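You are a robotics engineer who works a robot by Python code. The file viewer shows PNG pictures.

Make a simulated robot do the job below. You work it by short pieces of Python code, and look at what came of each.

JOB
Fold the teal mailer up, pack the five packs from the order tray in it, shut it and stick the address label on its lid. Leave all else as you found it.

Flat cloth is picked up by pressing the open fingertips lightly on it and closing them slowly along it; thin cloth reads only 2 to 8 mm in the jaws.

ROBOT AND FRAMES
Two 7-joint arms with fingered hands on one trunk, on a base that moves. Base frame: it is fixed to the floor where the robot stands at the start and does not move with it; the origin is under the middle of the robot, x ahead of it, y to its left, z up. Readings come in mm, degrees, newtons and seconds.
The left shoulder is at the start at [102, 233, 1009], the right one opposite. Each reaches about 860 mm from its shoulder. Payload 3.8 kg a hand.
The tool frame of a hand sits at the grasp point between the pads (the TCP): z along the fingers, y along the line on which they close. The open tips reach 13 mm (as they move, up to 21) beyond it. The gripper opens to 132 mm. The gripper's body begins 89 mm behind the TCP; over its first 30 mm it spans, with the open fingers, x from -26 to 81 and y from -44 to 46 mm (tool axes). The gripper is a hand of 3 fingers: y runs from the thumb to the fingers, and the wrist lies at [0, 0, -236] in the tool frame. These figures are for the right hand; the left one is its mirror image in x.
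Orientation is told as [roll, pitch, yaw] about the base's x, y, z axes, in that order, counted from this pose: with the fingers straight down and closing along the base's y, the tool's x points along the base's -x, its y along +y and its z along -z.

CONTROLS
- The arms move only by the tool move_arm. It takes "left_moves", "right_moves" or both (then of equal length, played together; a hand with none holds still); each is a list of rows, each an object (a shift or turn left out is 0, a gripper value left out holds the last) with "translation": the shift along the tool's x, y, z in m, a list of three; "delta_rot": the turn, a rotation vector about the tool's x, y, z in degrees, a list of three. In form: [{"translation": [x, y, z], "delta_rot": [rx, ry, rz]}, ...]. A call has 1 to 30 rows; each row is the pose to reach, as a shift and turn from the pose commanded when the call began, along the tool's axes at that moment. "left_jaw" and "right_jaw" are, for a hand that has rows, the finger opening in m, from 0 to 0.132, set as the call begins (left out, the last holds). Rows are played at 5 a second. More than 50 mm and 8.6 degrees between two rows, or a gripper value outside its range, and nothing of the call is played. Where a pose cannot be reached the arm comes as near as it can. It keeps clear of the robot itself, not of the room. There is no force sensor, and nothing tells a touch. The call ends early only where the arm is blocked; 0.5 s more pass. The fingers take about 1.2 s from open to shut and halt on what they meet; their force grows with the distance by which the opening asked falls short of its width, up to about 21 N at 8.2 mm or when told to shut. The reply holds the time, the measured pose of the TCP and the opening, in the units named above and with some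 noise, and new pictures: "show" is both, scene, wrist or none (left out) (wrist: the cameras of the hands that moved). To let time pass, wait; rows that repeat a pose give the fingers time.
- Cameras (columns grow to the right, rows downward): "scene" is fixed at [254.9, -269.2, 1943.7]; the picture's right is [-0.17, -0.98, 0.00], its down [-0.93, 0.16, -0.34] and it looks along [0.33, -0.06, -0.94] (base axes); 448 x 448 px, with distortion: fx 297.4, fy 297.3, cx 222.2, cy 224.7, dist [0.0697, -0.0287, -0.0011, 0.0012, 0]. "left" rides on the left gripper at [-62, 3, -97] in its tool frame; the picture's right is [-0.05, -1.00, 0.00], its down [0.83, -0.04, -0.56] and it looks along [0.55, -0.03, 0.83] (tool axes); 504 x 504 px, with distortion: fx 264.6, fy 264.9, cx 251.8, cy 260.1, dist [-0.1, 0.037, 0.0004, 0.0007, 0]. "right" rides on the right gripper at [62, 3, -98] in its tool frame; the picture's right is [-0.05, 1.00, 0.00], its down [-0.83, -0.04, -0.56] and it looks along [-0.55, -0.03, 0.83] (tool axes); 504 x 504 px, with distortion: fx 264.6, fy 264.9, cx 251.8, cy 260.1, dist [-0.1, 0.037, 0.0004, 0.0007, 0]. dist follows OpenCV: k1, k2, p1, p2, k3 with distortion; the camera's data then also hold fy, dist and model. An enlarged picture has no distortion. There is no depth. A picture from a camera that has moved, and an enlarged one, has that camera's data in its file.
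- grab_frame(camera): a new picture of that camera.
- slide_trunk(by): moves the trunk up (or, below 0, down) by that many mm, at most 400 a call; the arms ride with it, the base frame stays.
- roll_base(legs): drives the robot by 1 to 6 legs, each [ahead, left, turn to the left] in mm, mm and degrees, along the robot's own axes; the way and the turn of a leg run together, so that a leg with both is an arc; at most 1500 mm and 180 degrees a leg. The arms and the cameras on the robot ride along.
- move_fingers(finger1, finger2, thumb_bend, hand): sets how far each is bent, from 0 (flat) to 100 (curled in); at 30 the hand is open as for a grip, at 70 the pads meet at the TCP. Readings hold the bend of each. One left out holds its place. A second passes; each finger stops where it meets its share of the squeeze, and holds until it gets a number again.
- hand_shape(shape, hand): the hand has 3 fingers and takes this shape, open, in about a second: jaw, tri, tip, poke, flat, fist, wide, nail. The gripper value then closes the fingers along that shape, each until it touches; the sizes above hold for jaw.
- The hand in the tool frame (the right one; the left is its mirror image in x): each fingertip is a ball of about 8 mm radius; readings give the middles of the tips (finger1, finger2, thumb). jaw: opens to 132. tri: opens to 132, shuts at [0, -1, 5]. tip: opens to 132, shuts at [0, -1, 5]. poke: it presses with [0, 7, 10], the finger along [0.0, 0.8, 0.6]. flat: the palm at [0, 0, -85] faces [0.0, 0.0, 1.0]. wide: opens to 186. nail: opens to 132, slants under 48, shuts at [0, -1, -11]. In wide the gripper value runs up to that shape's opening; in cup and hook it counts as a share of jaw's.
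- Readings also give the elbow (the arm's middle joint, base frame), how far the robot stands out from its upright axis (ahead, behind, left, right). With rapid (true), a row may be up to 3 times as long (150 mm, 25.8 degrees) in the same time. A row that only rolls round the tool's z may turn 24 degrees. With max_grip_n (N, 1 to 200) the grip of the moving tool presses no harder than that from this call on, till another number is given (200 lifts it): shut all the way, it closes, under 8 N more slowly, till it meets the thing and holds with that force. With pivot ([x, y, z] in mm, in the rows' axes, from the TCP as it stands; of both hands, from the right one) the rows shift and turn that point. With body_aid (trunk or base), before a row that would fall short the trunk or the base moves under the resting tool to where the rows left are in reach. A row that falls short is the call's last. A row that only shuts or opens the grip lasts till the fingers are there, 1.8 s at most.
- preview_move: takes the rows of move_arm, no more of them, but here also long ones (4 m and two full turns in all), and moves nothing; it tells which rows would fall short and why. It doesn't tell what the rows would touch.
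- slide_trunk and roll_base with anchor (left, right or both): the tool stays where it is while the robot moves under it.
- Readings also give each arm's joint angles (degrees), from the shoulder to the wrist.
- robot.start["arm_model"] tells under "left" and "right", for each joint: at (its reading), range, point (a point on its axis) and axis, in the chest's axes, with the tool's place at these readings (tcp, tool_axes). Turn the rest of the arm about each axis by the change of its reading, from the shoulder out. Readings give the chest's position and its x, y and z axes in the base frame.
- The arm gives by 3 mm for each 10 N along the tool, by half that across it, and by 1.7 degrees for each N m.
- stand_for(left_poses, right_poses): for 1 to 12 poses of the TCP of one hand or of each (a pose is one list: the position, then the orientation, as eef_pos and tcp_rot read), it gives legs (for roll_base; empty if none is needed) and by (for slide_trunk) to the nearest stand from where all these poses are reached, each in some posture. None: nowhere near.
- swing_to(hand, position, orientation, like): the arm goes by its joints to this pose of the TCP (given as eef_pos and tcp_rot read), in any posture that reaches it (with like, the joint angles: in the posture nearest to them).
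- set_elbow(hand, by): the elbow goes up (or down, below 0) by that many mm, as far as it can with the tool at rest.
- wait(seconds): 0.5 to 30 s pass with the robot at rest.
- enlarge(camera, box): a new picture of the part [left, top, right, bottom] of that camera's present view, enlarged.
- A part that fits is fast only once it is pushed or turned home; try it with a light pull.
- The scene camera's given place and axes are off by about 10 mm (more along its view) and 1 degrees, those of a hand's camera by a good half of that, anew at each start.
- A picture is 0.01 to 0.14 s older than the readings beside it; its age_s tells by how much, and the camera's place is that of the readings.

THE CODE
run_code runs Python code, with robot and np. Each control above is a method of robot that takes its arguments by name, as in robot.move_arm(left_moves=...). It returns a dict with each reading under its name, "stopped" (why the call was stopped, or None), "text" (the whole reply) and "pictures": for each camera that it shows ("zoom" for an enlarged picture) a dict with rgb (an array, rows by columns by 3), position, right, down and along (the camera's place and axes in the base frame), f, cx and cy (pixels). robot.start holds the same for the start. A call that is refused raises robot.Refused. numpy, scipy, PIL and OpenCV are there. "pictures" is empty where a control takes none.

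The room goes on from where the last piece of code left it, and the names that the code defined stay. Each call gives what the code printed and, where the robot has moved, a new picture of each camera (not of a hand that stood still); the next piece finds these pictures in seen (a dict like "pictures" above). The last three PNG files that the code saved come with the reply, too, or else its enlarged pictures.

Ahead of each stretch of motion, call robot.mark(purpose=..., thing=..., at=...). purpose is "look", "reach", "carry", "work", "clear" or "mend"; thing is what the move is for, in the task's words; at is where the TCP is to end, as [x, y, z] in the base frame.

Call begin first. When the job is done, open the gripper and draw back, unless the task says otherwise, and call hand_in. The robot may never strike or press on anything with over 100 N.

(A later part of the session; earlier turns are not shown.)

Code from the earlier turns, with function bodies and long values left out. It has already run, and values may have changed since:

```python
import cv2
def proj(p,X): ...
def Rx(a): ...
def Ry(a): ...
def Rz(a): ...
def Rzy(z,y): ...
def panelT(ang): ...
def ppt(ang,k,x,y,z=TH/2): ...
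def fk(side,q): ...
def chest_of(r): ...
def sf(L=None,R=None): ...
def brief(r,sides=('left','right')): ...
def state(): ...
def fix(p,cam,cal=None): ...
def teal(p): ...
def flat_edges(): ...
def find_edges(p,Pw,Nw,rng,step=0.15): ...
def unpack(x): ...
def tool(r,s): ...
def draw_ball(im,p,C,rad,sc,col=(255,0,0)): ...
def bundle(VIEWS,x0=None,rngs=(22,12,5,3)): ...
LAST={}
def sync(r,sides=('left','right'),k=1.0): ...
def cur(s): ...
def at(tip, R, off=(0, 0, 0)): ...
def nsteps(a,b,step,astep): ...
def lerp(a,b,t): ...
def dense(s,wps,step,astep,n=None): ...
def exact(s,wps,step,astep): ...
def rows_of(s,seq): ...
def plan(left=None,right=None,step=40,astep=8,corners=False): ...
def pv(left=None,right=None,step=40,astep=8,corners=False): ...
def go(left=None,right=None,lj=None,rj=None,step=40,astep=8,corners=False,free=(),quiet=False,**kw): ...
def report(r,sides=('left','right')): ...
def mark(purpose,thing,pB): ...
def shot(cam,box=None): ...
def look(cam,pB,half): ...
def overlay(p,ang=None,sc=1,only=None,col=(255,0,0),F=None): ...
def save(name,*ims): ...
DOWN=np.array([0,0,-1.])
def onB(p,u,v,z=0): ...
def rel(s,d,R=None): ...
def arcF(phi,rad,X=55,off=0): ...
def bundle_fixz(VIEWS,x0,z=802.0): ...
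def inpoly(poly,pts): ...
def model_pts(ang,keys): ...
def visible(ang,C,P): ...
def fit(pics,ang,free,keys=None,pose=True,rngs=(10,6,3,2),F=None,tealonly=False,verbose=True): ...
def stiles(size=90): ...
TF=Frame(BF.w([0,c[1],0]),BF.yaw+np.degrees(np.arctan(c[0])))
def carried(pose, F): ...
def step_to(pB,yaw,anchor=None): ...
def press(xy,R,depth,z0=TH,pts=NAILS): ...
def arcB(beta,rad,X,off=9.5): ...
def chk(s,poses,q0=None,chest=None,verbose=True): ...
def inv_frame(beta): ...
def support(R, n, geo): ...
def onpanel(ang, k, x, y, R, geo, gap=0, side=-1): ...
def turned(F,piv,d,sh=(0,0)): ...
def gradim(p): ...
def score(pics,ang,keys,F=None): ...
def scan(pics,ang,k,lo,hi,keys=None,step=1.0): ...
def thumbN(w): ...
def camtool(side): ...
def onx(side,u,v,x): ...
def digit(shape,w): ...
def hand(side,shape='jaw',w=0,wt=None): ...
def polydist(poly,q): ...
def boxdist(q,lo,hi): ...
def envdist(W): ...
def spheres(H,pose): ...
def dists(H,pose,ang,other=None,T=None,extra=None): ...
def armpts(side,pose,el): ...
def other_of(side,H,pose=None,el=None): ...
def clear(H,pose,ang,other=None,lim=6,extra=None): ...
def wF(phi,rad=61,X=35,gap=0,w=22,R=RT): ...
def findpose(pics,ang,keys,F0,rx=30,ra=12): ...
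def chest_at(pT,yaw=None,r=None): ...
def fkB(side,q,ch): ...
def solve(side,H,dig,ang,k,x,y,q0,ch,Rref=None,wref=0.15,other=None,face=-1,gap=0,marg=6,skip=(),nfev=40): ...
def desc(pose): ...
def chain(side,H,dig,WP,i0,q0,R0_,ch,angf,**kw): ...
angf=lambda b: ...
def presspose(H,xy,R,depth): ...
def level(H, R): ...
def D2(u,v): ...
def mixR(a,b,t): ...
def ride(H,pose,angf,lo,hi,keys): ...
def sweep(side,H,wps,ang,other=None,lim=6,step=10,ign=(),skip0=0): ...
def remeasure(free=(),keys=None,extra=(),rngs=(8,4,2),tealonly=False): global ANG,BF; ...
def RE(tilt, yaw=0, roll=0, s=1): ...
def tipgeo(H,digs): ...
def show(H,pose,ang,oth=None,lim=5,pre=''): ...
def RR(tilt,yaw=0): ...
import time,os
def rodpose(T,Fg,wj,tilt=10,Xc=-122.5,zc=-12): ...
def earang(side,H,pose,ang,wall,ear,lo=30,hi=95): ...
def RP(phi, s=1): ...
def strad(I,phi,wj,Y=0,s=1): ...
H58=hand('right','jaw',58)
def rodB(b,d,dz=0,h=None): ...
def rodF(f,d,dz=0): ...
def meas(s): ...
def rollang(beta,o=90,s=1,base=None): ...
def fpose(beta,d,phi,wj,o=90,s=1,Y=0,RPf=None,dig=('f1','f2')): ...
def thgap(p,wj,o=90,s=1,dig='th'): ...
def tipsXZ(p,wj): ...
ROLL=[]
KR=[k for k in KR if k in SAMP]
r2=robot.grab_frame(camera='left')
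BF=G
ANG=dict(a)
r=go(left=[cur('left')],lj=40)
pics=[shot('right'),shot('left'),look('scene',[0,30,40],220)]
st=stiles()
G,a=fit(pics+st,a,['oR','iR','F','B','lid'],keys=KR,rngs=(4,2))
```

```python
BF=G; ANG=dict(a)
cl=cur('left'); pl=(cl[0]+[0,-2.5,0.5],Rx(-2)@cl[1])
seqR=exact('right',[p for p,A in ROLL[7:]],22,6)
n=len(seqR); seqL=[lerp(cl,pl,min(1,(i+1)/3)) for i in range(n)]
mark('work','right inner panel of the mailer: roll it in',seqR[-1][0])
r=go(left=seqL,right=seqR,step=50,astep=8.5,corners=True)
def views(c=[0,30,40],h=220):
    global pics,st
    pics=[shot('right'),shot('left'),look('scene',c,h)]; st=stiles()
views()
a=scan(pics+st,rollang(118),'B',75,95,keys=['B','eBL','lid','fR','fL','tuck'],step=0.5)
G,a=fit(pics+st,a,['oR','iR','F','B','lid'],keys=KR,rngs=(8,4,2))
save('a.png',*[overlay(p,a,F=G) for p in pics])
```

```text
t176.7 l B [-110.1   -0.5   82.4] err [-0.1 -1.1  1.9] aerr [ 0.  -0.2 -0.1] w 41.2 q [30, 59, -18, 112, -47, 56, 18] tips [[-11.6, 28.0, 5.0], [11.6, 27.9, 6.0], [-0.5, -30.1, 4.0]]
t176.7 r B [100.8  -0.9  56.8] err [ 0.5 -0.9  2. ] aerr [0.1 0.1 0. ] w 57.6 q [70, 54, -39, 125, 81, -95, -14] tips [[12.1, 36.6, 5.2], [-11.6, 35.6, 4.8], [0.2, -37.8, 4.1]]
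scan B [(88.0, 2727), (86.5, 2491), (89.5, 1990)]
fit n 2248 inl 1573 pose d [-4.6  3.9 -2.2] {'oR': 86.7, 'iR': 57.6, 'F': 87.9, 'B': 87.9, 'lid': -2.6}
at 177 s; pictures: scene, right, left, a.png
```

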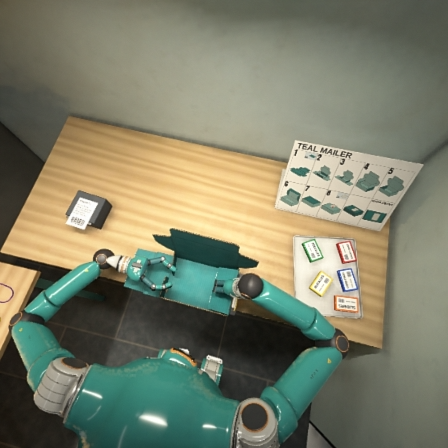

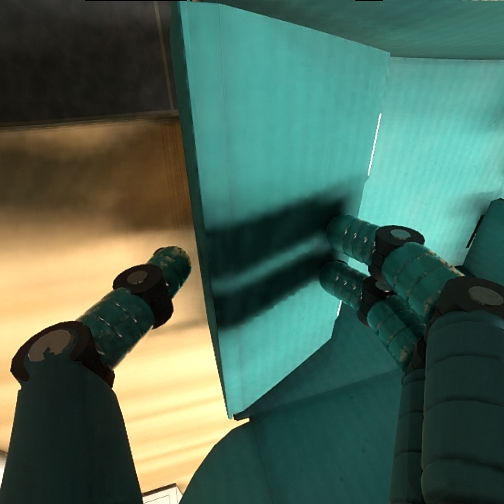

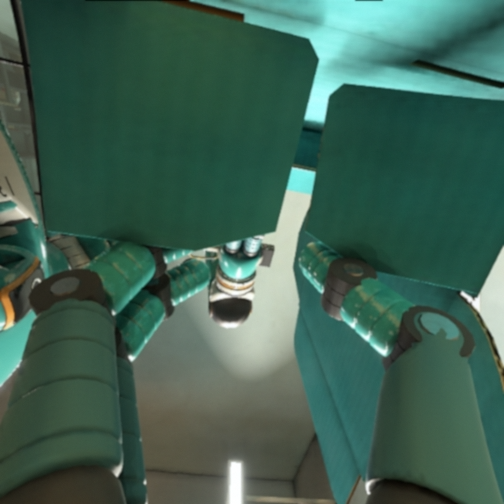

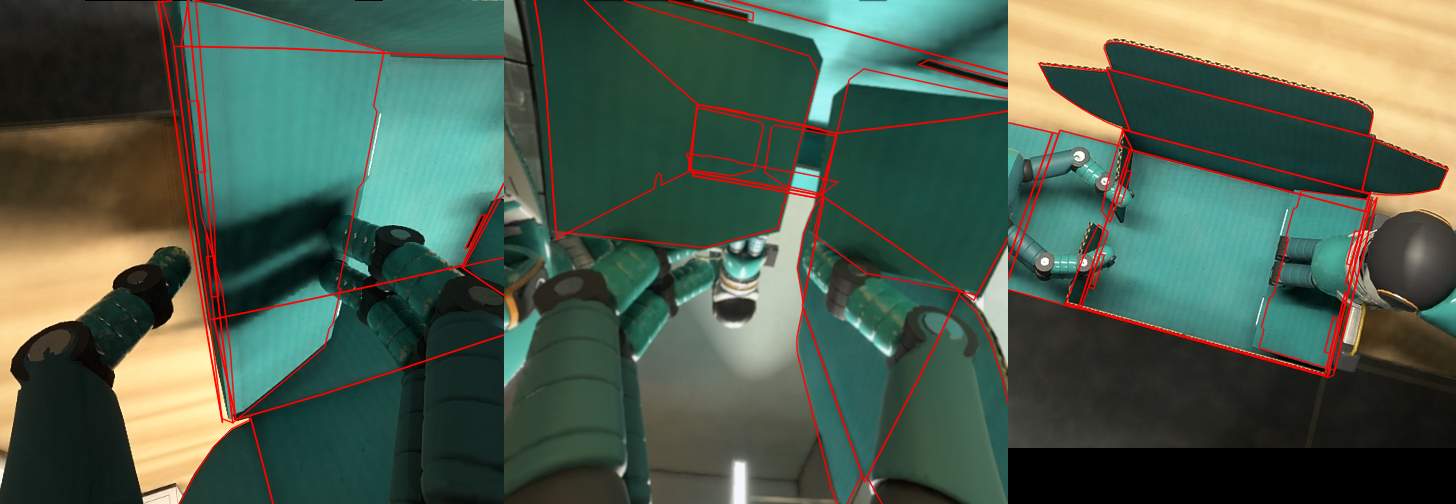

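```python
G,a=fit(pics+st,dict(a,oR=90,rR=59,iR=59),['oR','rR','iR','F','B','lid','eBL','eFL'],keys=KR,rngs=(6,4,2),F=G)
BF=G; ANG=dict(a)
print(desc(meas('right')),tipsXZ(meas('right'),58),clear(H58,meas('right'),ANG,None,8))
print(clear(hand('left','jaw',41),meas('left'),ANG,None,6))
z1=shot('right',[150,330,310,490]); z2=shot('right',[130,0,290,160])
save('a.png',overlay(pics[0],a,only=['oR','rR','iR','base']),overlay(z1,a,only=['oR','rR','iR']),z1['rgb'],overlay(pics[2],a))
```

```text
fit n 2313 inl 1846 pose d [-0.2 -0.1 -0.1] {'oR': 89.3, 'rR': 99.0, 'iR': 11.4, 'F': 87.9, 'B': 87.8, 'lid': -2.4, 'eBL': 94.3, 'eFL': 88.9}
p[106  -1  57] z[-26  -1 -97] y[-96  -4  26] [[68, 62], [140, 42]] [(-4.8, 'f1T-iR'), (-4.5, 'f2T-iR'), (-1.5, 'f2N-iR'), (-1.1, 'f1N-iR'), (2.9, 'f12-iR'), (3.3, 'f22-iR'), (5.3, 'thT-oR')]
[(-4.7, 'f12-eFL'), (-2.7, 'th2-eBL'), (-1.3, 'f11-eFL'), (3.0, 'th1-eBL')]
at 177 s; pictures: a.png
```

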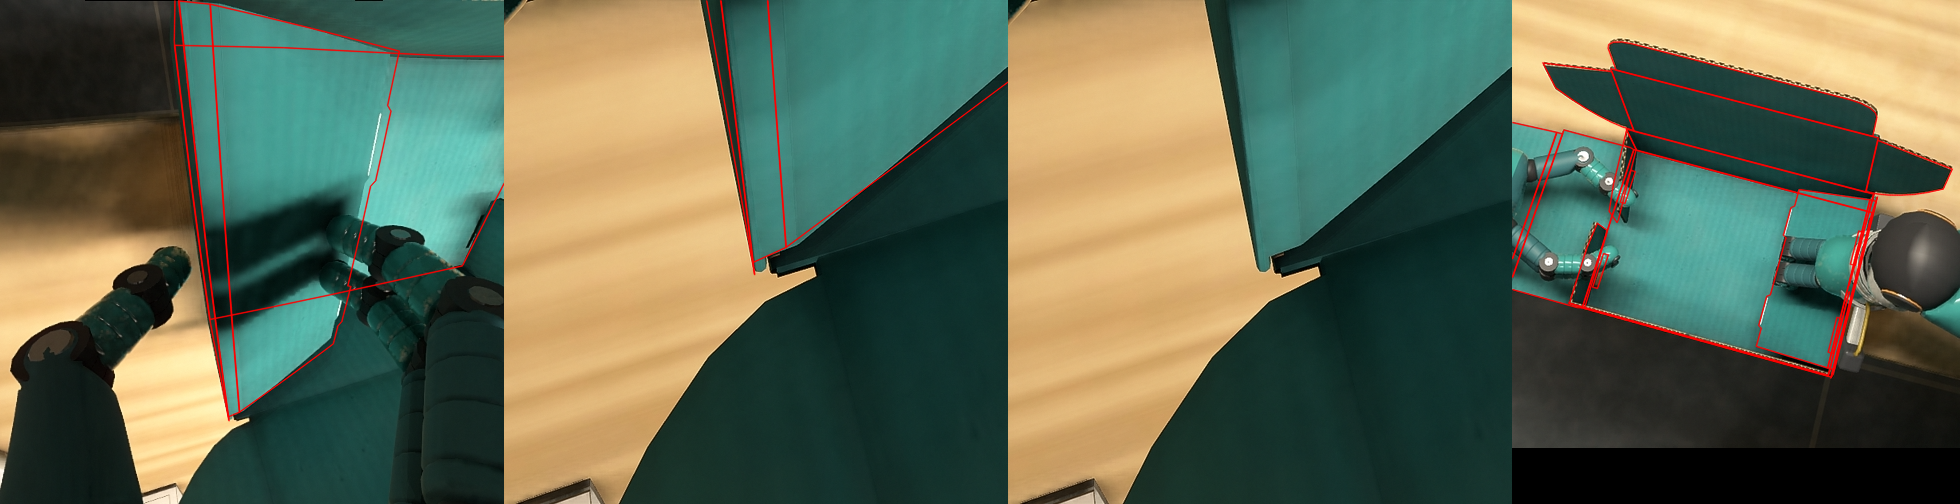

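```python
def pin(wj,z,phi=90,thX=139,s=1,Y=0,RPf=None):  # thumb tip at thX
    return at([s*thX,Y,z],(RPf or RP)(phi,s),[0,-(wj/2+8.3),4.3])
def innerang(p,wj,r=92,s=1):
    H=hand('right' if s==1 else 'left','jaw',wj); k='R' if s==1 else 'L'
    for b in np.arange(88,-10,-0.5):
        D,_=dists(H,p,dict(ANG,**{'o'+k:90,'r'+k:r,'i'+k:b}))
        if D['i'+k].min()<0: return b+0.5
ST=[(42,pin(42,35,86,140)),(24,pin(24,26,90,138))]
for wj,p in ST:
    b=innerang(p,wj); print(wj,p[0].round(),tipsXZ(p,wj),b,clear(hand('right','jaw',wj),p,dict(ANG,oR=90,rR=92,iR=b),None,8))
_=pv(right=[p for w_,p in ST])
if 'every row' in _['text']:
    for wj,p in ST:
        r=go(right=[p],rj=wj,step=25,astep=6)
    views([30,30,40],200)
    G,a=fit(pics+st,dict(ANG,oR=90,rR=92,iR=b),['oR','rR','iR','F','B','lid','eBL','eFL'],keys=KR,rngs=(6,4,2))
    save('a.png',*[overlay(p,a,F=G) for p in pics])
```

```text
42 [111.   0.  41.] [[82, 39], [140, 35]] 53.0 [(0.2, 'f1T-iR'), (0.2, 'f2T-iR'), (4.7, 'f1N-iR'), (4.7, 'f2N-iR'), (5.5, 'thT-oR'), (7.0, 'f12-iR'), (7.0, 'f22-iR')]
24 [118.   0.  30.] [[97, 26], [138, 26]] 74.0 [(0.0, 'f1T-iR'), (0.0, 'f2T-iR'), (3.6, 'thT-oR'), (5.7, 'f12-iR'), (5.7, 'f22-iR'), (6.8, 'f1N-iR'), (6.8, 'f2N-iR')]
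2 rows: every row is in reach
right fingertips at the last pose, as now bent (base frame): [[388.0, -286.0, 827.0], [409.0, -298.0, 827.0], [367.0, -359.0, 828.0]]
t177.6 r B [109.7   0.3  42. ] err [-1.3  0.3  0.7] aerr [-0.1  0.3 -0.2] w 46.4 q [78, 52, -50, 123, 78, -100, -6] tips [[11.8, 33.7, 4.6], [-11.5, 32.9, 5.3], [-0.5, -27.5, 3.4]]
t178.3 r B [118.6   1.5  31.9] err [0.9 1.5 1.6] aerr [ 0.2  0.3 -0.1] w 37.9 q [82, 53, -56, 122, 78, -99, -5] tips [[12.2, 27.3, 4.6], [-12.1, 27.3, 5.3], [0.2, -22.9, 3.3]]
fit n 2197 inl 1788 pose d [3.  1.3 0.1] {'oR': 89.5, 'rR': 92.3, 'iR': 72.8, 'F': 87.5, 'B': 89.3, 'lid': -3.9, 'eBL': 98.1, 'eFL': 82.0}
at 179 s; pictures: scene, right, a.png
```

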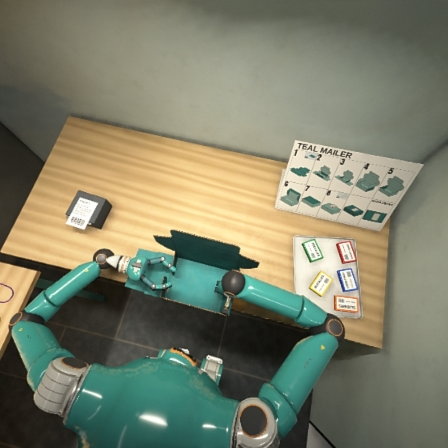

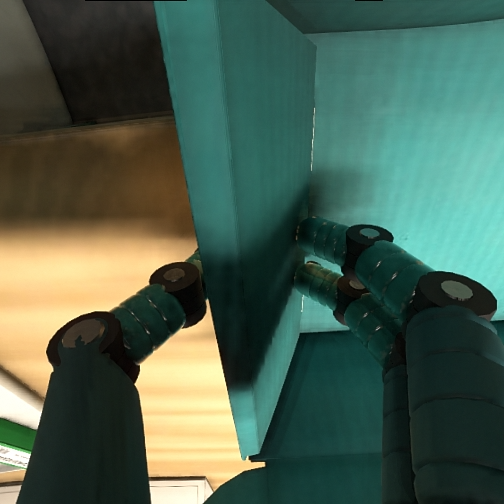

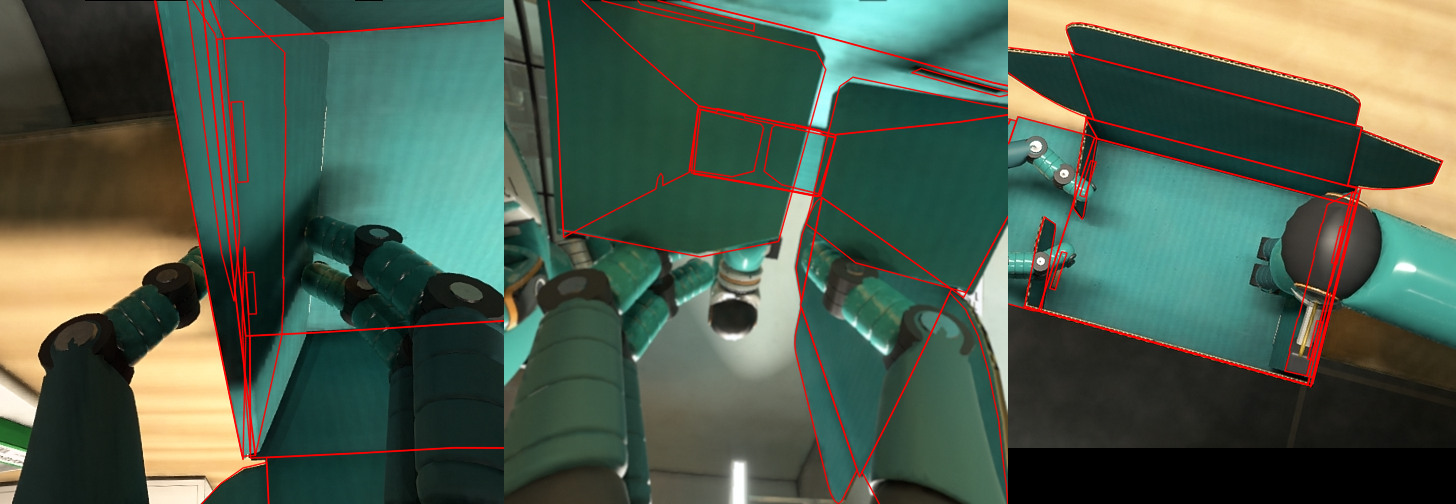

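```python
views([30,30,40],200)
a=scan(pics+st,dict(a),'iR',45,90,keys=['iR'])
G,a=fit(pics+st,a,['oR','rR','iR','F','B','lid','eBL','eFL'],keys=KR,rngs=(4,2),F=G)
BF=G; ANG=dict(a); print(desc(meas('right')),desc(cur('right')))
save('a.png',overlay(pics[0],a,only=['oR','rR','iR','base','s0','s1']),shot('right',[220,10,400,190])['rgb'],overlay(pics[2],a))
```

```text
scan iR [(71.0, 700), (51.0, 653), (78.0, 589)]
fit n 2235 inl 1880 pose d [-0.  0.  0.] {'oR': 89.3, 'rR': 97.5, 'iR': 62.9, 'F': 87.4, 'B': 89.3, 'lid': -4.0, 'eBL': 98.6, 'eFL': 82.2}
p[116   0  32] z[  -1    0 -100] y[-100    0    1] p[115  -2  30] z[   0    0 -100] y[-100    0    0]
at 179 s; pictures: a.png
```

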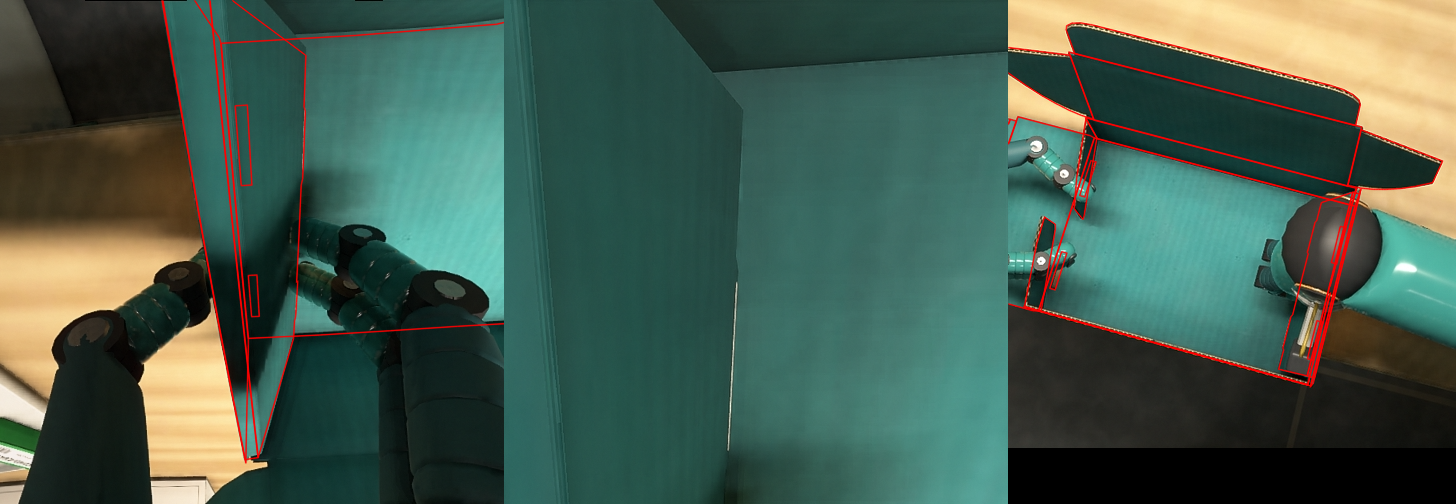

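```python
pp=(np.array([122.2,0,23.]),RP(90))
print(clear(hand('right','jaw',8),pp,dict(ANG,oR=90,rR=90,iR=90),None,8))
mark('work','right inner panel: tabs into the slots',pp[0])
r=go(right=[lerp(cur('right'),pp,0.5),pp,pp,pp,pp,pp,pp],rj=0,corners=True); report(r,['left'])
views([30,30,40],200)
G,a=fit(pics+st,dict(ANG,oR=90,rR=90,iR=88),['oR','rR','iR','F','B','lid','eBL','eFL'],keys=KR,rngs=(6,4,2))
save('a.png',overlay(pics[0],a,only=['oR','rR','iR','base','s0','s1'],F=G),shot('right',[170,10,350,190])['rgb'],overlay(pics[2],a,F=G))
```

```text
[(0.1, 'thT-oR'), (0.5, 'f1T-iR'), (0.5, 'f2T-iR'), (2.2, 'f2T-eBR'), (3.6, 'f1T-eFR'), (4.2, 'thT-eFR'), (4.7, 'th2-oR')]
t180.9 r B [120.    0.3  29.2] err [-2.2  0.3  6.2] aerr [0.1 0.7 0.3] w 24.2 q [81, 54, -56, 123, 78, -98, -6] tips [[11.8, 21.0, 3.9], [-11.6, 21.3, 4.8], [0.4, -14.9, 2.7]]
t180.9 l B [-107.7   -9.7   81.6] err [ 0.2 -1.3  1.1] aerr [-0.2 -0.1 -0.1] w 39.1 q [30, 59, -19, 112, -47, 56, 18] tips [[-11.9, 28.3, 6.6], [11.6, 27.9, 6.0], [-0.9, -29.2, 4.3]]
fit n 2245 inl 1806 pose d [-0.2  0.2  0.1] {'oR': 90.5, 'rR': 108.1, 'iR': 69.1, 'F': 87.3, 'B': 89.3, 'lid': -4.1, 'eBL': 97.4, 'eFL': 81.6}
at 181 s; pictures: scene, right, a.png
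```

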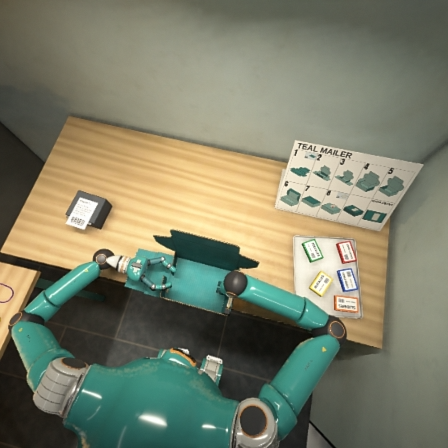

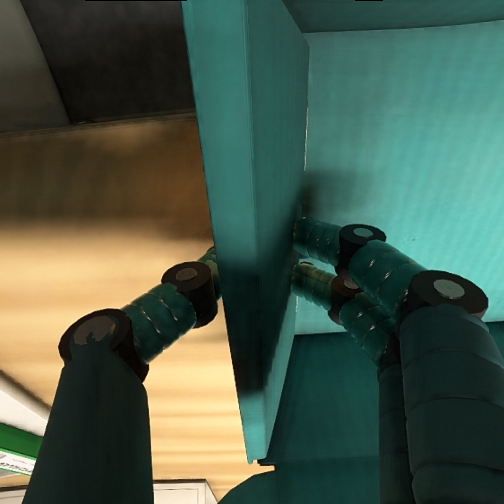

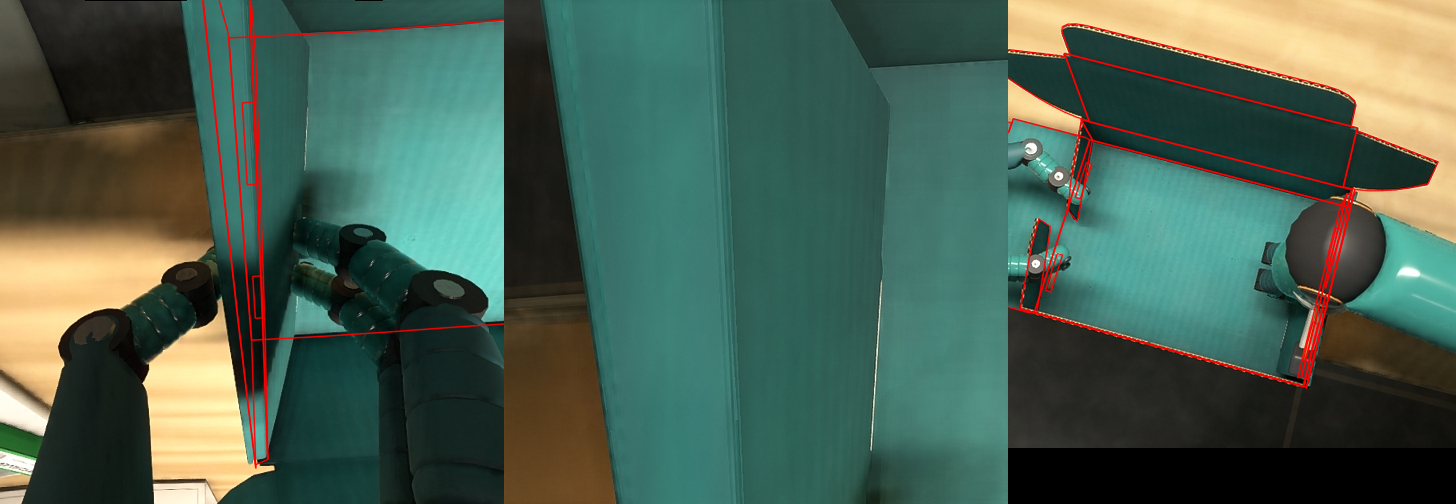

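```python
zs=[shot('right',[170,0,350,180]),shot('right',[200,290,380,470]),shot('right',[230,150,350,270])]
res=[]
for rr in (80,90,100,110,120):
    for tot in np.arange(150,178,1.):
        A=dict(a,oR=90,rR=rr,iR=tot-rr); res.append((score(zs+[pics[0]],A,['iR']),rr,tot))
res.sort(reverse=True); print([(round(s),r_,t) for s,r_,t in res[:8]])
_,rr,tot=res[0]; A=dict(a,oR=90,rR=rr,iR=tot-rr)
print('tab',ppt(A,'iR',283.5,43),'corner',ppt(A,'iR',280.3,-75))
sz=look('scene',[110,-50,30],50)
save('a.png',overlay(zs[0],A,only=['oR','rR','iR','base','s0','s1']),overlay(zs[1],A,only=['oR','rR','iR','base','s0','s1']),cv2.convertScaleAbs(zs[2]['rgb'],alpha=2),sz['rgb'])
```

```text
[(453, 100, np.float64(162.0)), (413, 110, np.float64(162.0)), (393, 90, np.float64(162.0)), (363, 120, np.float64(161.0)), (329, 90, np.float64(163.0)), (324, 80, np.float64(163.0)), (305, 80, np.float64(162.0)), (297, 110, np.float64(161.0))]
tab [95.9 43.   3.2] corner [ 96.9 -75.    6.3]
at 181 s; pictures: a.png
```

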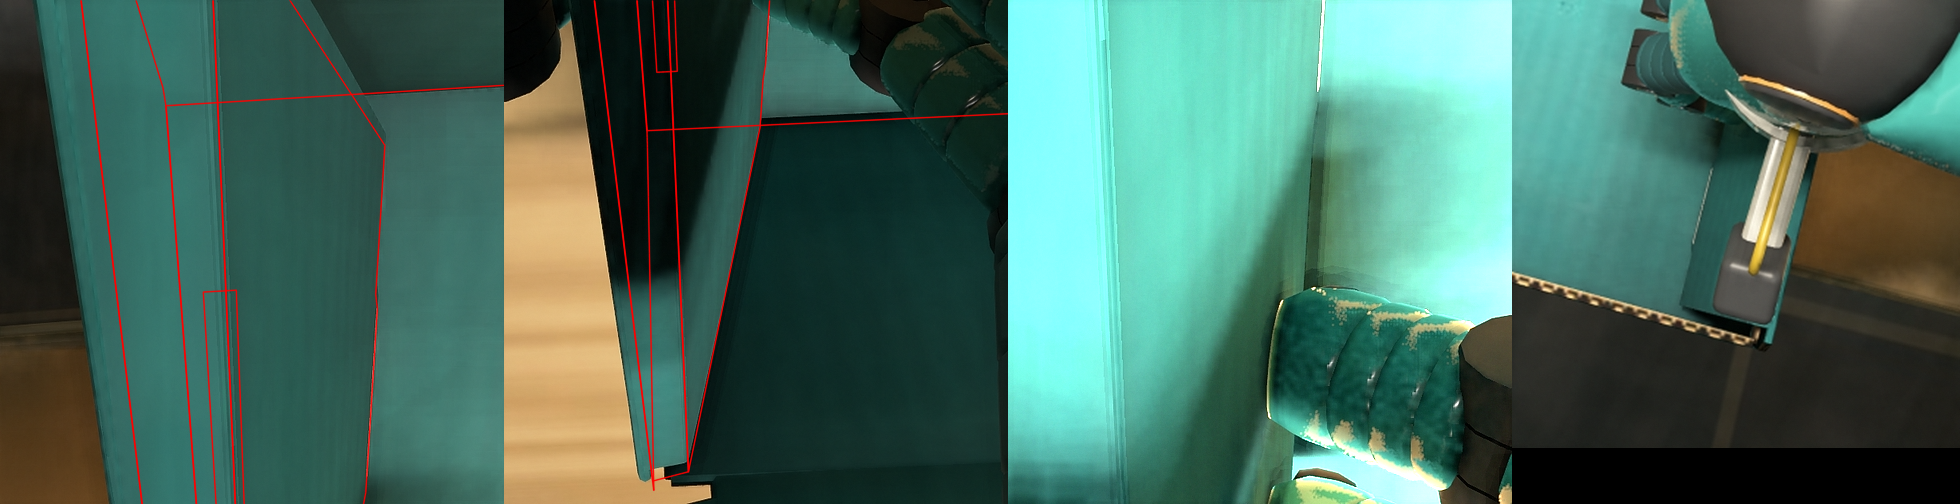

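```python
pp=(np.array([121,0,30.5]),RP(80))
r=go(right=[lerp(cur('right'),pp,0.34),lerp(cur('right'),pp,0.67),pp,pp,pp,pp],corners=True); report(r,['left'])
views([30,30,40],200)
def scaninner(ps,a,s=1,F=None):
    k='R' if s==1 else 'L'; res=[]
    for rr in (80,90,100,110):
        for tot in np.arange(150,184,1.):
            A=dict(a,**{'o'+k:90,'r'+k:rr,'i'+k:tot-rr}); res.append((score(ps,A,['i'+k],F),rr,tot))
    res.sort(reverse=True); print([(round(s_),r_,int(t)) for s_,r_,t in res[:5]]); _,rr,tot=res[0]
    return dict(a,**{'o'+k:90,'r'+k:rr,'i'+k:tot-rr})
G,a=fit(pics+st,dict(a),['F','B','lid','eBL','eFL'],keys=[k for k in KR if k!='iR'],rngs=(6,4,2))
a=scaninner([pics[0]],a,1,G)
save('a.png',overlay(pics[0],a,only=['oR','rR','iR','base','s0','s1'],F=G),shot('right',[170,10,350,190])['rgb'],overlay(pics[2],a,F=G))
```

```text
t182.6 r B [121.9   0.6  31. ] err [0.9 0.6 0.5] aerr [ 0.1  0.1 -0. ] w 14.8 q [75, 59, -50, 125, 80, -90, -11] tips [[12.1, 11.7, 4.7], [-12.1, 11.8, 4.4], [-0.5, -8.7, 0.8]]
t182.6 l B [-108.    -9.6   80.6] err [-0.1 -1.2  0.1] aerr [-0.  -0.1 -0.1] w 39.8 q [30, 59, -18, 112, -47, 56, 18] tips [[-12.0, 28.3, 5.2], [11.6, 27.9, 6.0], [-0.9, -29.2, 4.3]]
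fit n 2021 inl 1496 pose d [-3.   1.7  0.4] {'F': 86.4, 'B': 89.1, 'lid': -3.4, 'eBL': 100.5, 'eFL': 86.3}
[(0, 110, 183), (0, 110, 182), (0, 110, 181), (0, 110, 180), (0, 110, 179)]
at 183 s; pictures: scene, right, a.png
```

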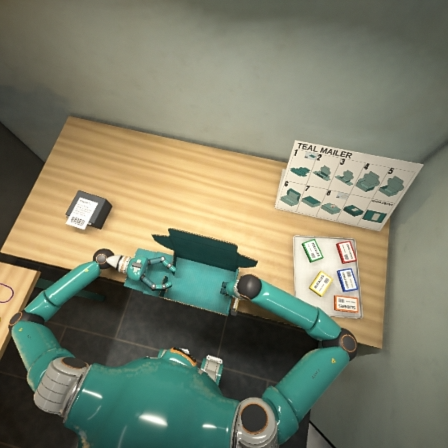

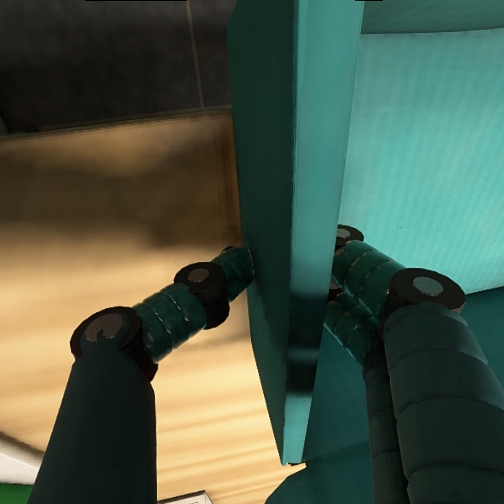

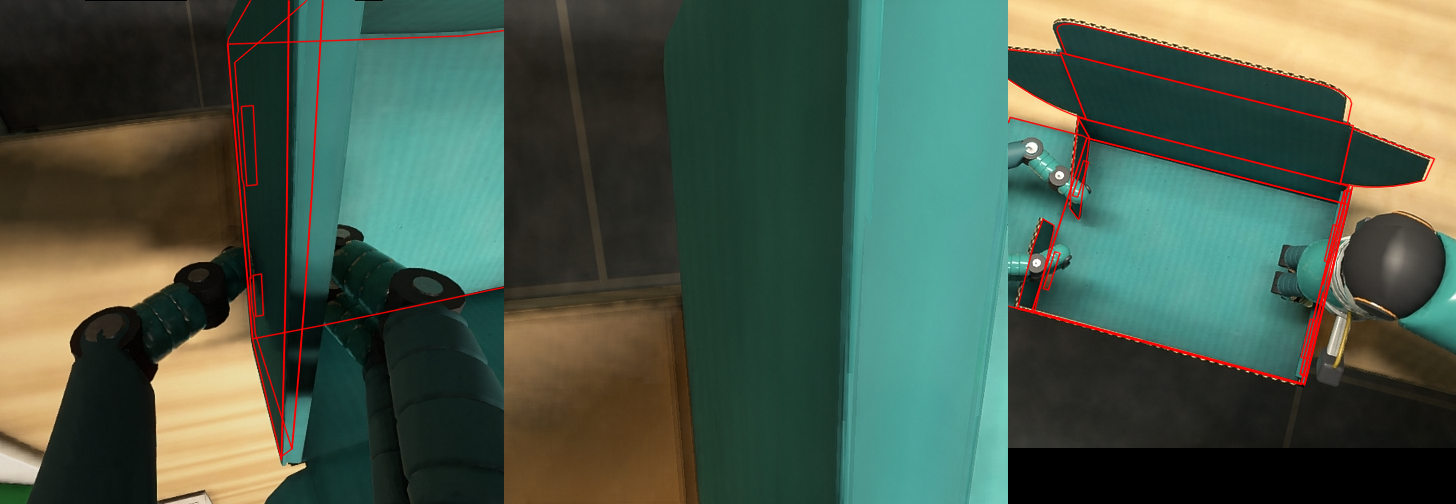

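```python
views([30,30,40],200)
G,a=fit(pics+st,dict(a,oR=90,rR=90,iR=90),['F','B','lid','eBL','eFL','oR'],keys=[k for k in KR if k!='iR'],rngs=(6,4,2),F=G)
BF=G; ANG=dict(a)
z1=look('scene',[115,-45,10],45); z2=look('scene',[115,45,10],45); z3=look('left',[119,0,35],60)
save('a.png',cv2.convertScaleAbs(z1['rgb'],alpha=1.6),cv2.convertScaleAbs(z2['rgb'],alpha=1.6),z3['rgb'],overlay(pics[0],a,only=['oR','rR','iR','base']))
```

```text
fit n 2018 inl 1573 pose d [-3.  -1.  -0.3] {'F': 86.6, 'B': 88.4, 'lid': -2.6, 'eBL': 102.3, 'eFL': 89.1, 'oR': 88.6}
at 183 s; pictures: a.png
```

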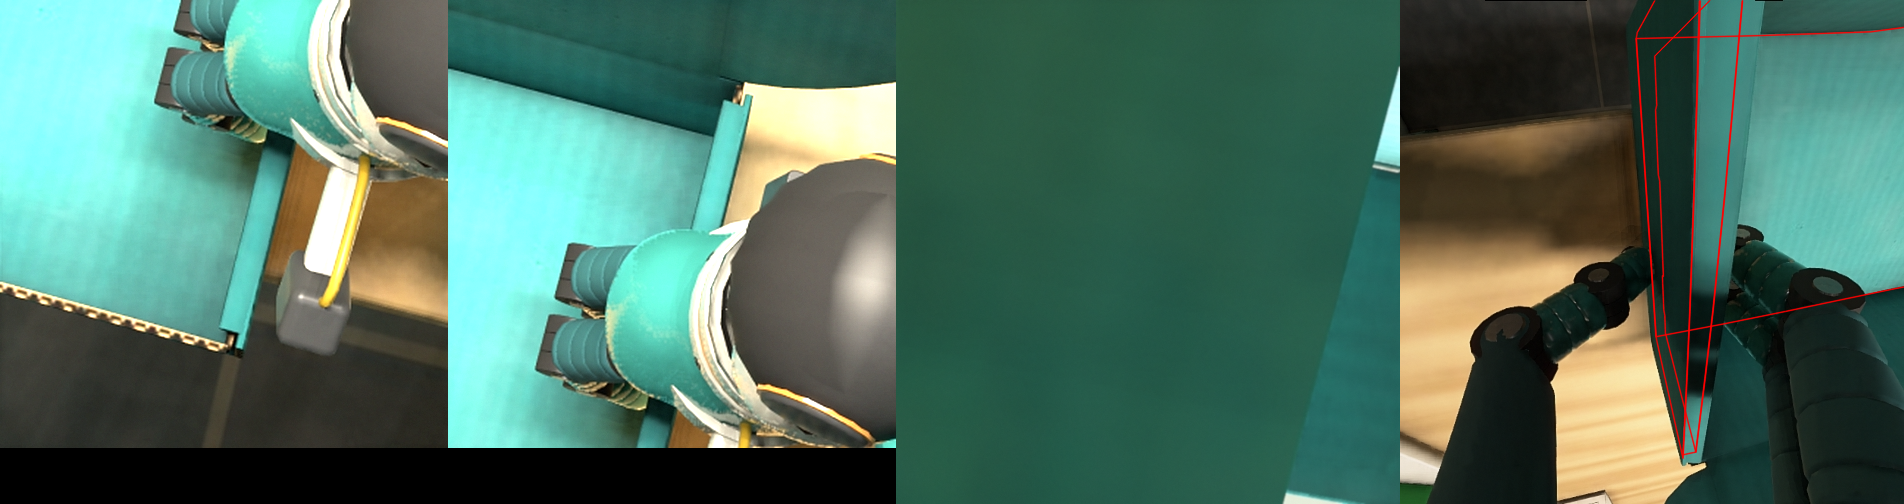

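```python
print('box in table',TF.b(BF.O),BF.yaw-TF.yaw,'left corner',TF.b(BF.w([-192,-82.8,0])),'right',TF.b(BF.w([125,-82,0])))
print(clear(hand('left','jaw',40),meas('left'),ANG,None,6))
pl_=shot('left'); uv=proj(pl_,BF.w([119,0,20]))[0]; print(uv)
save('a.png',pl_['rgb'],cv2.convertScaleAbs(shot('left',[260,100,360,200])['rgb'],alpha=1.3),overlay(pics[2],ANG))
```

```text
box in table [-48.4  58.4   0. ] -0.9767975410176462 left corner [-241.7  -21.1    0. ] right [ 75.2 -25.7   0. ]
[(-5.2, 'f12-eFL'), (-4.8, 'f11-eFL'), (-1.0, 'th2-eBL'), (5.7, 'th1-eBL'), (5.8, 'thT-eBL')]
[262.7 136.2]
at 183 s; pictures: a.png
```

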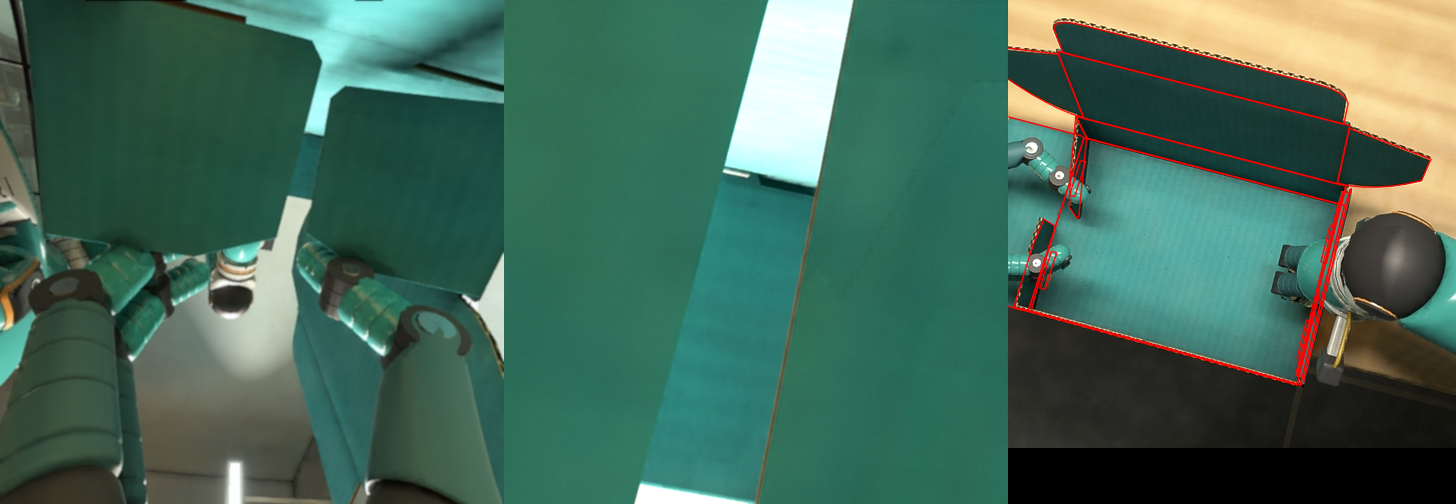

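```python
c=cur('right'); p1=(np.array([122,0,42.]),RP(92))
mark('clear','rolled right wall of the mailer',p1[0])
r=go(right=[c,lerp(c,p1,0.5),p1],rj=44,corners=True); report(r,['left'])
views([30,30,40],200)
save('a.png',pics[0]['rgb'],cv2.convertScaleAbs(shot('left',[260,100,360,200])['rgb'],alpha=1.3),look('scene',[115,0,10],100)['rgb'])
```

```text
t184.7 r B [121.6   2.3  42.6] err [-0.4  2.3  0.6] aerr [-0.  -0.  -0.1] w 44.2 q [85, 52, -58, 122, 80, -100, -4] tips [[12.2, 30.4, 4.5], [-11.5, 30.3, 4.7], [-0.1, -31.4, 4.3]]
t184.7 l B [-101.8  -10.5   80.6] err [ 0.2 -1.5  0.1] aerr [-0.1 -0.1 -0.1] w 39.8 q [30, 59, -19, 112, -47, 56, 18] tips [[-12.0, 28.3, 5.2], [11.6, 27.9, 6.0], [-0.9, -29.2, 4.3]]
at 185 s; pictures: scene, right, a.png
```

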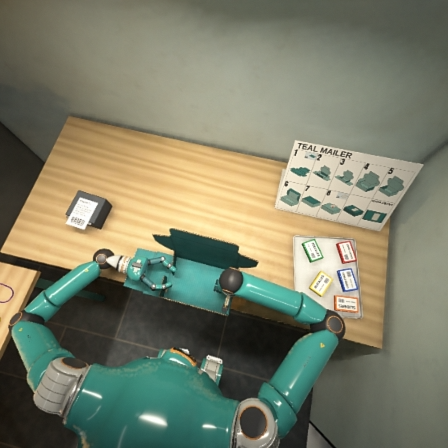

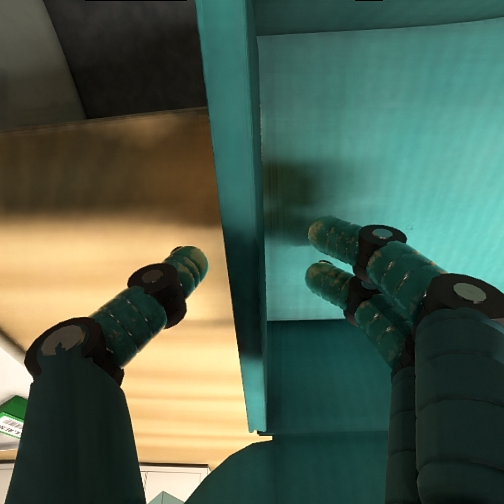

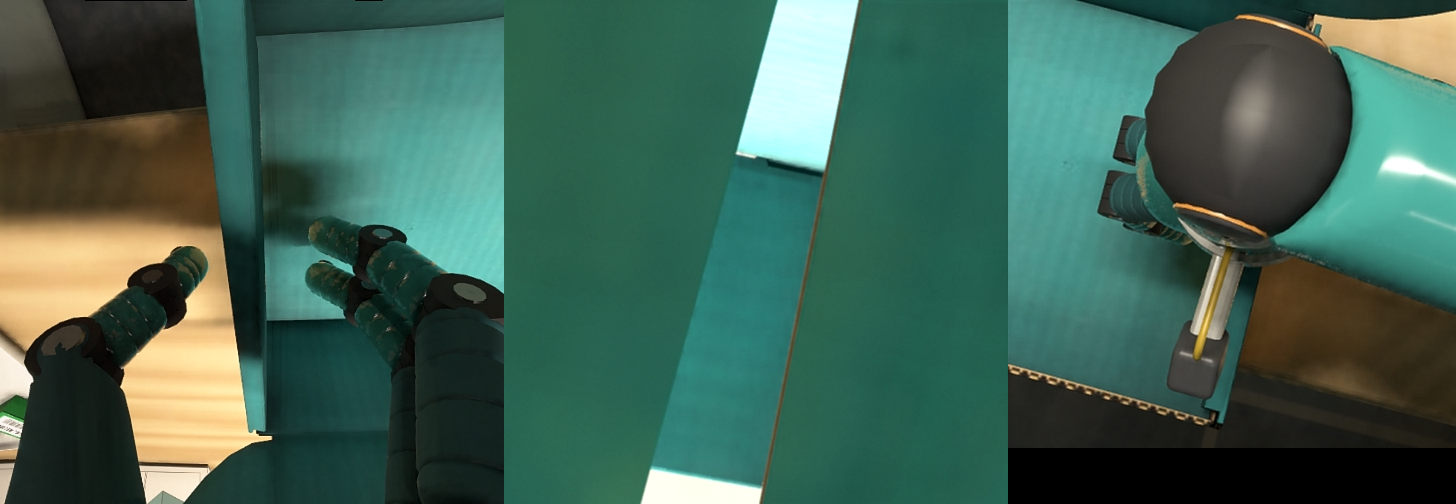

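```python
G,a=fit(pics+st,dict(ANG,oR=88,rR=92,iR=90),['F','B','lid','eBL','eFL','oR','iR'],keys=KR,rngs=(6,4,2))
BF=G; ANG=dict(a)
z1=shot('right',[215,20,305,110]); z2=shot('right',[215,140,305,230]); z3=shot('right',[215,260,305,350]); z4=shot('right',[215,370,305,460])
save('a.png',*[cv2.convertScaleAbs(z['rgb'],alpha=1.5) for z in (z1,z2,z3,z4)])
save('b.png',*[overlay(z,a,only=['oR','rR','iR','base','s0','s1']) for z in (z1,z2,z3,z4)])
print('box in table',TF.b(BF.O),BF.yaw-TF.yaw,'left corner',TF.b(BF.w([-192,-82.8,0])))
```

```text
fit n 2155 inl 1743 pose d [ 2.  -0.6 -0.2] {'F': 87.0, 'B': 88.1, 'lid': -2.5, 'eBL': 100.8, 'eFL': 85.6, 'oR': 88.9, 'iR': 86.0}
box in table [-46.4  57.8   0. ] -1.1736737164282758 left corner [-240.  -21.    0.]
at 185 s; pictures: none, as the robot has not moved
```

```python
print(os.getcwd(),os.path.getmtime('a.png'),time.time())
save('c1.png',*[cv2.convertScaleAbs(z['rgb'],alpha=1.5) for z in (z1,z2,z3,z4)])
```

```text
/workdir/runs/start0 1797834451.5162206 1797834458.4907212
at 185 s; pictures: none, as the robot has not moved
```

View /workdir/runs/start0/c1.png

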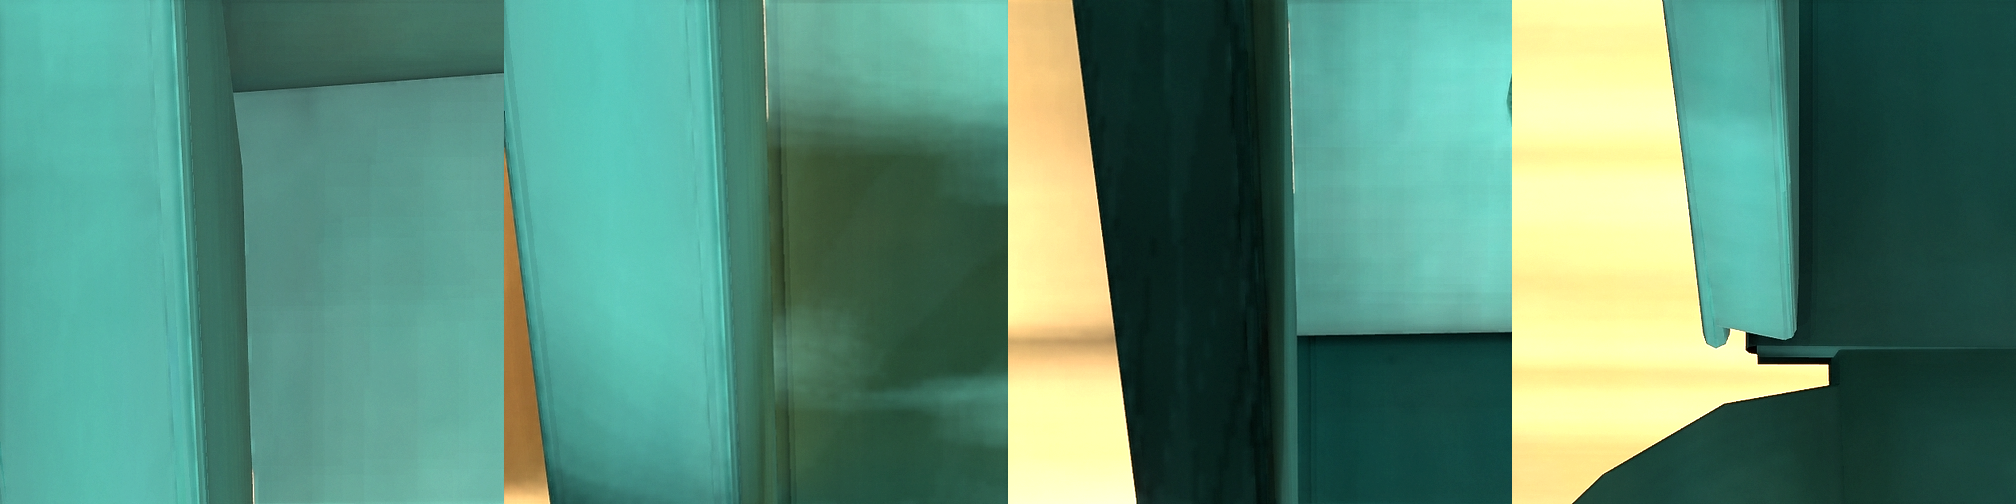

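```python
def RL(tilt,yaw,rho):  # left hand pointing +X, rho 0: fingers toward the robot, 90: fingers up
    return Rz(yaw)@Ry(tilt)@Rx(-rho)@Rzy([1,0,0],[0,-1,0])
print(RL(0,0,90).round(2),RP(0,-1).round(2),RL(10,0,0).round(2))
HL132=hand('left','jaw',132); HL58=hand('left','jaw',58); HR110=hand('right','jaw',110)
def thpose(o,rad,Y,R,wj=132,gap=0):
    H=hand('left','jaw',wj); Rp,t=panelT(dict(ANG,oL=o))['oL']; n=Rp[:,2]; c=Rp@np.array([-125.5-rad,Y,0])+t
    m=np.isin(H[2],['thT','thN']); tc=H[0][H[2]=='thT'][0]; sup=np.max((H[0][m]-tc)@R.T@n+H[1][m]); return at(c-n*(sup+gap),R,tc)
def Yedge(X): # table edge in box Y at box X
    p0=BF.b(TF.w([0,0,0])); d=BF.R.T@TF.R@np.array([1.,0,0]); return p0[1]+(X-p0[0])*d[1]/d[0]
def leftpath():
    ye=Yedge(-192)-11.3; R0=RL(7,26,0)
    K=[(0,66,ye,R0,7),(8,66,ye,R0,0),(20,66,ye+1,R0,0),(35,66,-66,R0,0),(50,66,-58,RL(7,22,0),0),(65,65,-45,RL(5,15,0),0),(78,63,-30,RL(4,7,0),0),(89,61,-18,RL(3,-2,0),0)]
    return [(thpose(o,rad,Y,R,132,g),dict(ANG,oL=o,eBL=92,eFL=90)) for o,rad,Y,R,g in K]
SL=leftpath()
RVr=Rzy(DOWN,[0,-1,0]); PR=(np.array([20.,0,7.5]),RVr)
oth=other_of('right',HR110,PR,np.array([380,-120,320.]))
for p,A in SL: print(A['oL'],desc(p),clear(HL132,p,A,oth,5))
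c=cur('right'); cl=cur('left')
wR=[(np.array([120,0,96.]),mixR(c[1],RVr,0.05)),(np.array([85,-3,112.]),mixR(c[1],RVr,0.45)),(np.array([32,0,98.]),mixR(c[1],RVr,0.93)),(np.array([20,0,55.]),RVr),(np.array([20,0,20.]),RVr)]
sweep('right',HR110,wR,ANG,other_of('left',hand('left','jaw',40)))
pA=SL[0][0]
wLa=[(cl[0]+[-8,0,16],cl[1]),(cl[0]+[-60,-25,26],cl[1]),(np.array([-175,-135,85.]),mixR(cl[1],pA[1],0.6)),(pA[0]+[-2,-28,50],pA[1]),(pA[0]+[-2,-28,0],pA[1])]
sweep('left',HL132,wLa[1:],ANG,skip0=7); sweep('left',hand('left','jaw',40),wLa,ANG,skip0=2)
_=pv(left=wLa+[p for p,A in SL],right=wR+[PR])
```

```text
[[ 0.  0.  1.]
 [ 1. -0.  0.]
 [ 0.  1.  0.]] [[-0.  0.  1.]
 [ 1.  0.  0.]
 [ 0.  1. -0.]] [[ 0.2  0.   1. ]
 [ 0.  -1.   0. ]
 [ 1.   0.  -0.2]]
0 p[-163 -142  -15] z[ 89  44 -12] y[ 44 -90   0] [(-0.1, 'thN-table'), (3.0, 'thT-table'), (4.9, 'th2-oL')]
8 p[-163 -142    2] z[ 89  44 -12] y[ 44 -90   0] [(-0.1, 'th2-oL'), (0.0, 'thT-oL'), (0.3, 'thN-table'), (0.8, 'th2-rL'), (1.4, 'th2-iL'), (2.9, 'thN-oL'), (3.0, 'thT-table')]
20 p[-162 -141   15] z[ 89  44 -12] y[ 44 -90   0] [(0.0, 'thT-oL'), (1.5, 'th2-oL'), (2.1, 'th2-rL'), (2.8, 'thN-oL'), (3.3, 'th2-iL'), (4.3, 'thT-rL')]
35 p[-156 -135   32] z[ 89  44 -12] y[ 44 -90   0] [(-0.0, 'thT-oL'), (2.9, 'thN-oL'), (3.1, 'th2-oL'), (3.8, 'th2-rL'), (4.3, 'thT-rL')]
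50 p[-151 -129   46] z[ 92  37 -12] y[ 37 -93   0] [(-0.0, 'thT-oL'), (2.8, 'thN-oL'), (4.3, 'thT-rL'), (4.8, 'th2-oL')]
65 p[-146 -118   56] z[96 26 -9] y[ 26 -97   0] [(0.0, 'thT-oL'), (2.3, 'thN-oL')]
78 p[-143 -104   61] z[99 12 -7] y[ 12 -99   0] [(-0.0, 'thT-oL'), (1.7, 'thN-oL')]
89 p[-143  -92   62] z[100  -3  -5] y[  -3 -100    0] [(0.0, 'thT-oL'), (1.1, 'thN-oL'), (4.1, 'thT-eFL')]
sweep [((5.4, 34), 'f1T-base'), ((5.4, 34), 'f2T-base'), ((5.4, 34), 'thT-base'), ((5.6, 34), 'f1N-base'), ((5.6, 34), 'f2N-base'), ((5.6, 34), 'thN-base')]
sweep []
sweep []
14 rows: every row is in reach
left fingertips at the last pose, as now bent (base frame): [[386.0, -40.0, 852.0], [385.0, -42.0, 876.0], [437.0, -66.0, 864.0]]
right fingertips at the last pose, as now bent (base frame): [[395.0, -235.0, 805.0], [405.0, -213.0, 805.0], [455.0, -250.0, 806.0]]
at 185 s; pictures: scene
```

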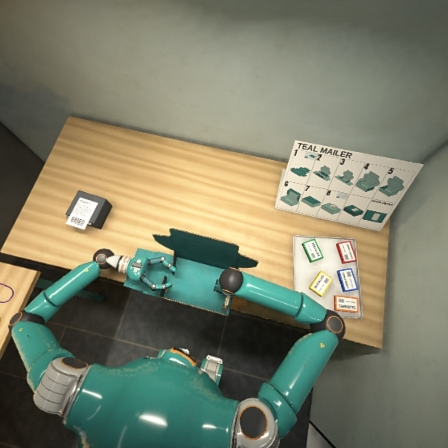

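```python
cl=cur('left'); d=np.array([0,-8,0.])
L1=[(cl[0]+d*0.5,cl[1]),(cl[0]+d,cl[1]),(cl[0]+d+[-2,0,8],cl[1]),(cl[0]+d+[-10,0,19],cl[1]),(cl[0]+d+[-35,-8,26],cl[1]),(cl[0]+[-60,-35,28],cl[1])]
seqR=dense('right',wR,40,8,13); n=len(seqR)
L1+=[lerp(L1[-1],wLa[2],(i+1)/(n-6)) for i in range(n-6)]
mark('reach','base of the mailer (hold it down)',wR[-1][0])
r=go(left=L1,right=seqR,rj=110,step=50,astep=8.59,corners=True,free=('left','right'))
views([0,30,40],240)
KL=['oR','oL','iL','F','B','lid','fR','fL','tuck','eFL','eBL']
G,a=fit(pics+st,dict(ANG,eBL=93,eFL=90,B=85,F=85),['F','B','lid','eBL','eFL'],keys=KL,rngs=(12,8,4,2))
print('box in table',TF.b(G.O),G.yaw-TF.yaw,'left corner',TF.b(G.w([-192,-82.8,0])))
save('a.png',*[overlay(p,a,F=G) for p in pics])
```

```text
t187.9 l B [-175.3 -135.3   84.9] err [-0.3 -0.3 -0.1] aerr [ 0.  -0.1  0.1] w 39.5 q [-17, 58, 11, 133, -43, 49, 2] tips [[-12.0, 28.3, 5.2], [11.6, 27.9, 6.0], [-0.9, -29.2, 4.3]]
t187.9 r B [21.2  1.6 17.2] err [ 1.2  1.6 -2.8] aerr [-0.  -0.2 -0.1] w 110.5 q [95, 38, -70, 111, 79, -92, -87] tips [[12.2, 63.4, 6.5], [-11.8, 62.8, 5.6], [-0.1, -63.8, 4.3]]
fit n 2015 inl 1624 pose d [ 0.  -0.3  0.7] {'F': 87.1, 'B': 88.7, 'lid': -3.9, 'eBL': 93.2, 'eFL': 81.1}
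box in table [-46.3  57.5   0. ] -0.49349766194544387 left corner [-239.   -23.6    0. ]
at 188 s; pictures: scene, right, left, a.png
```

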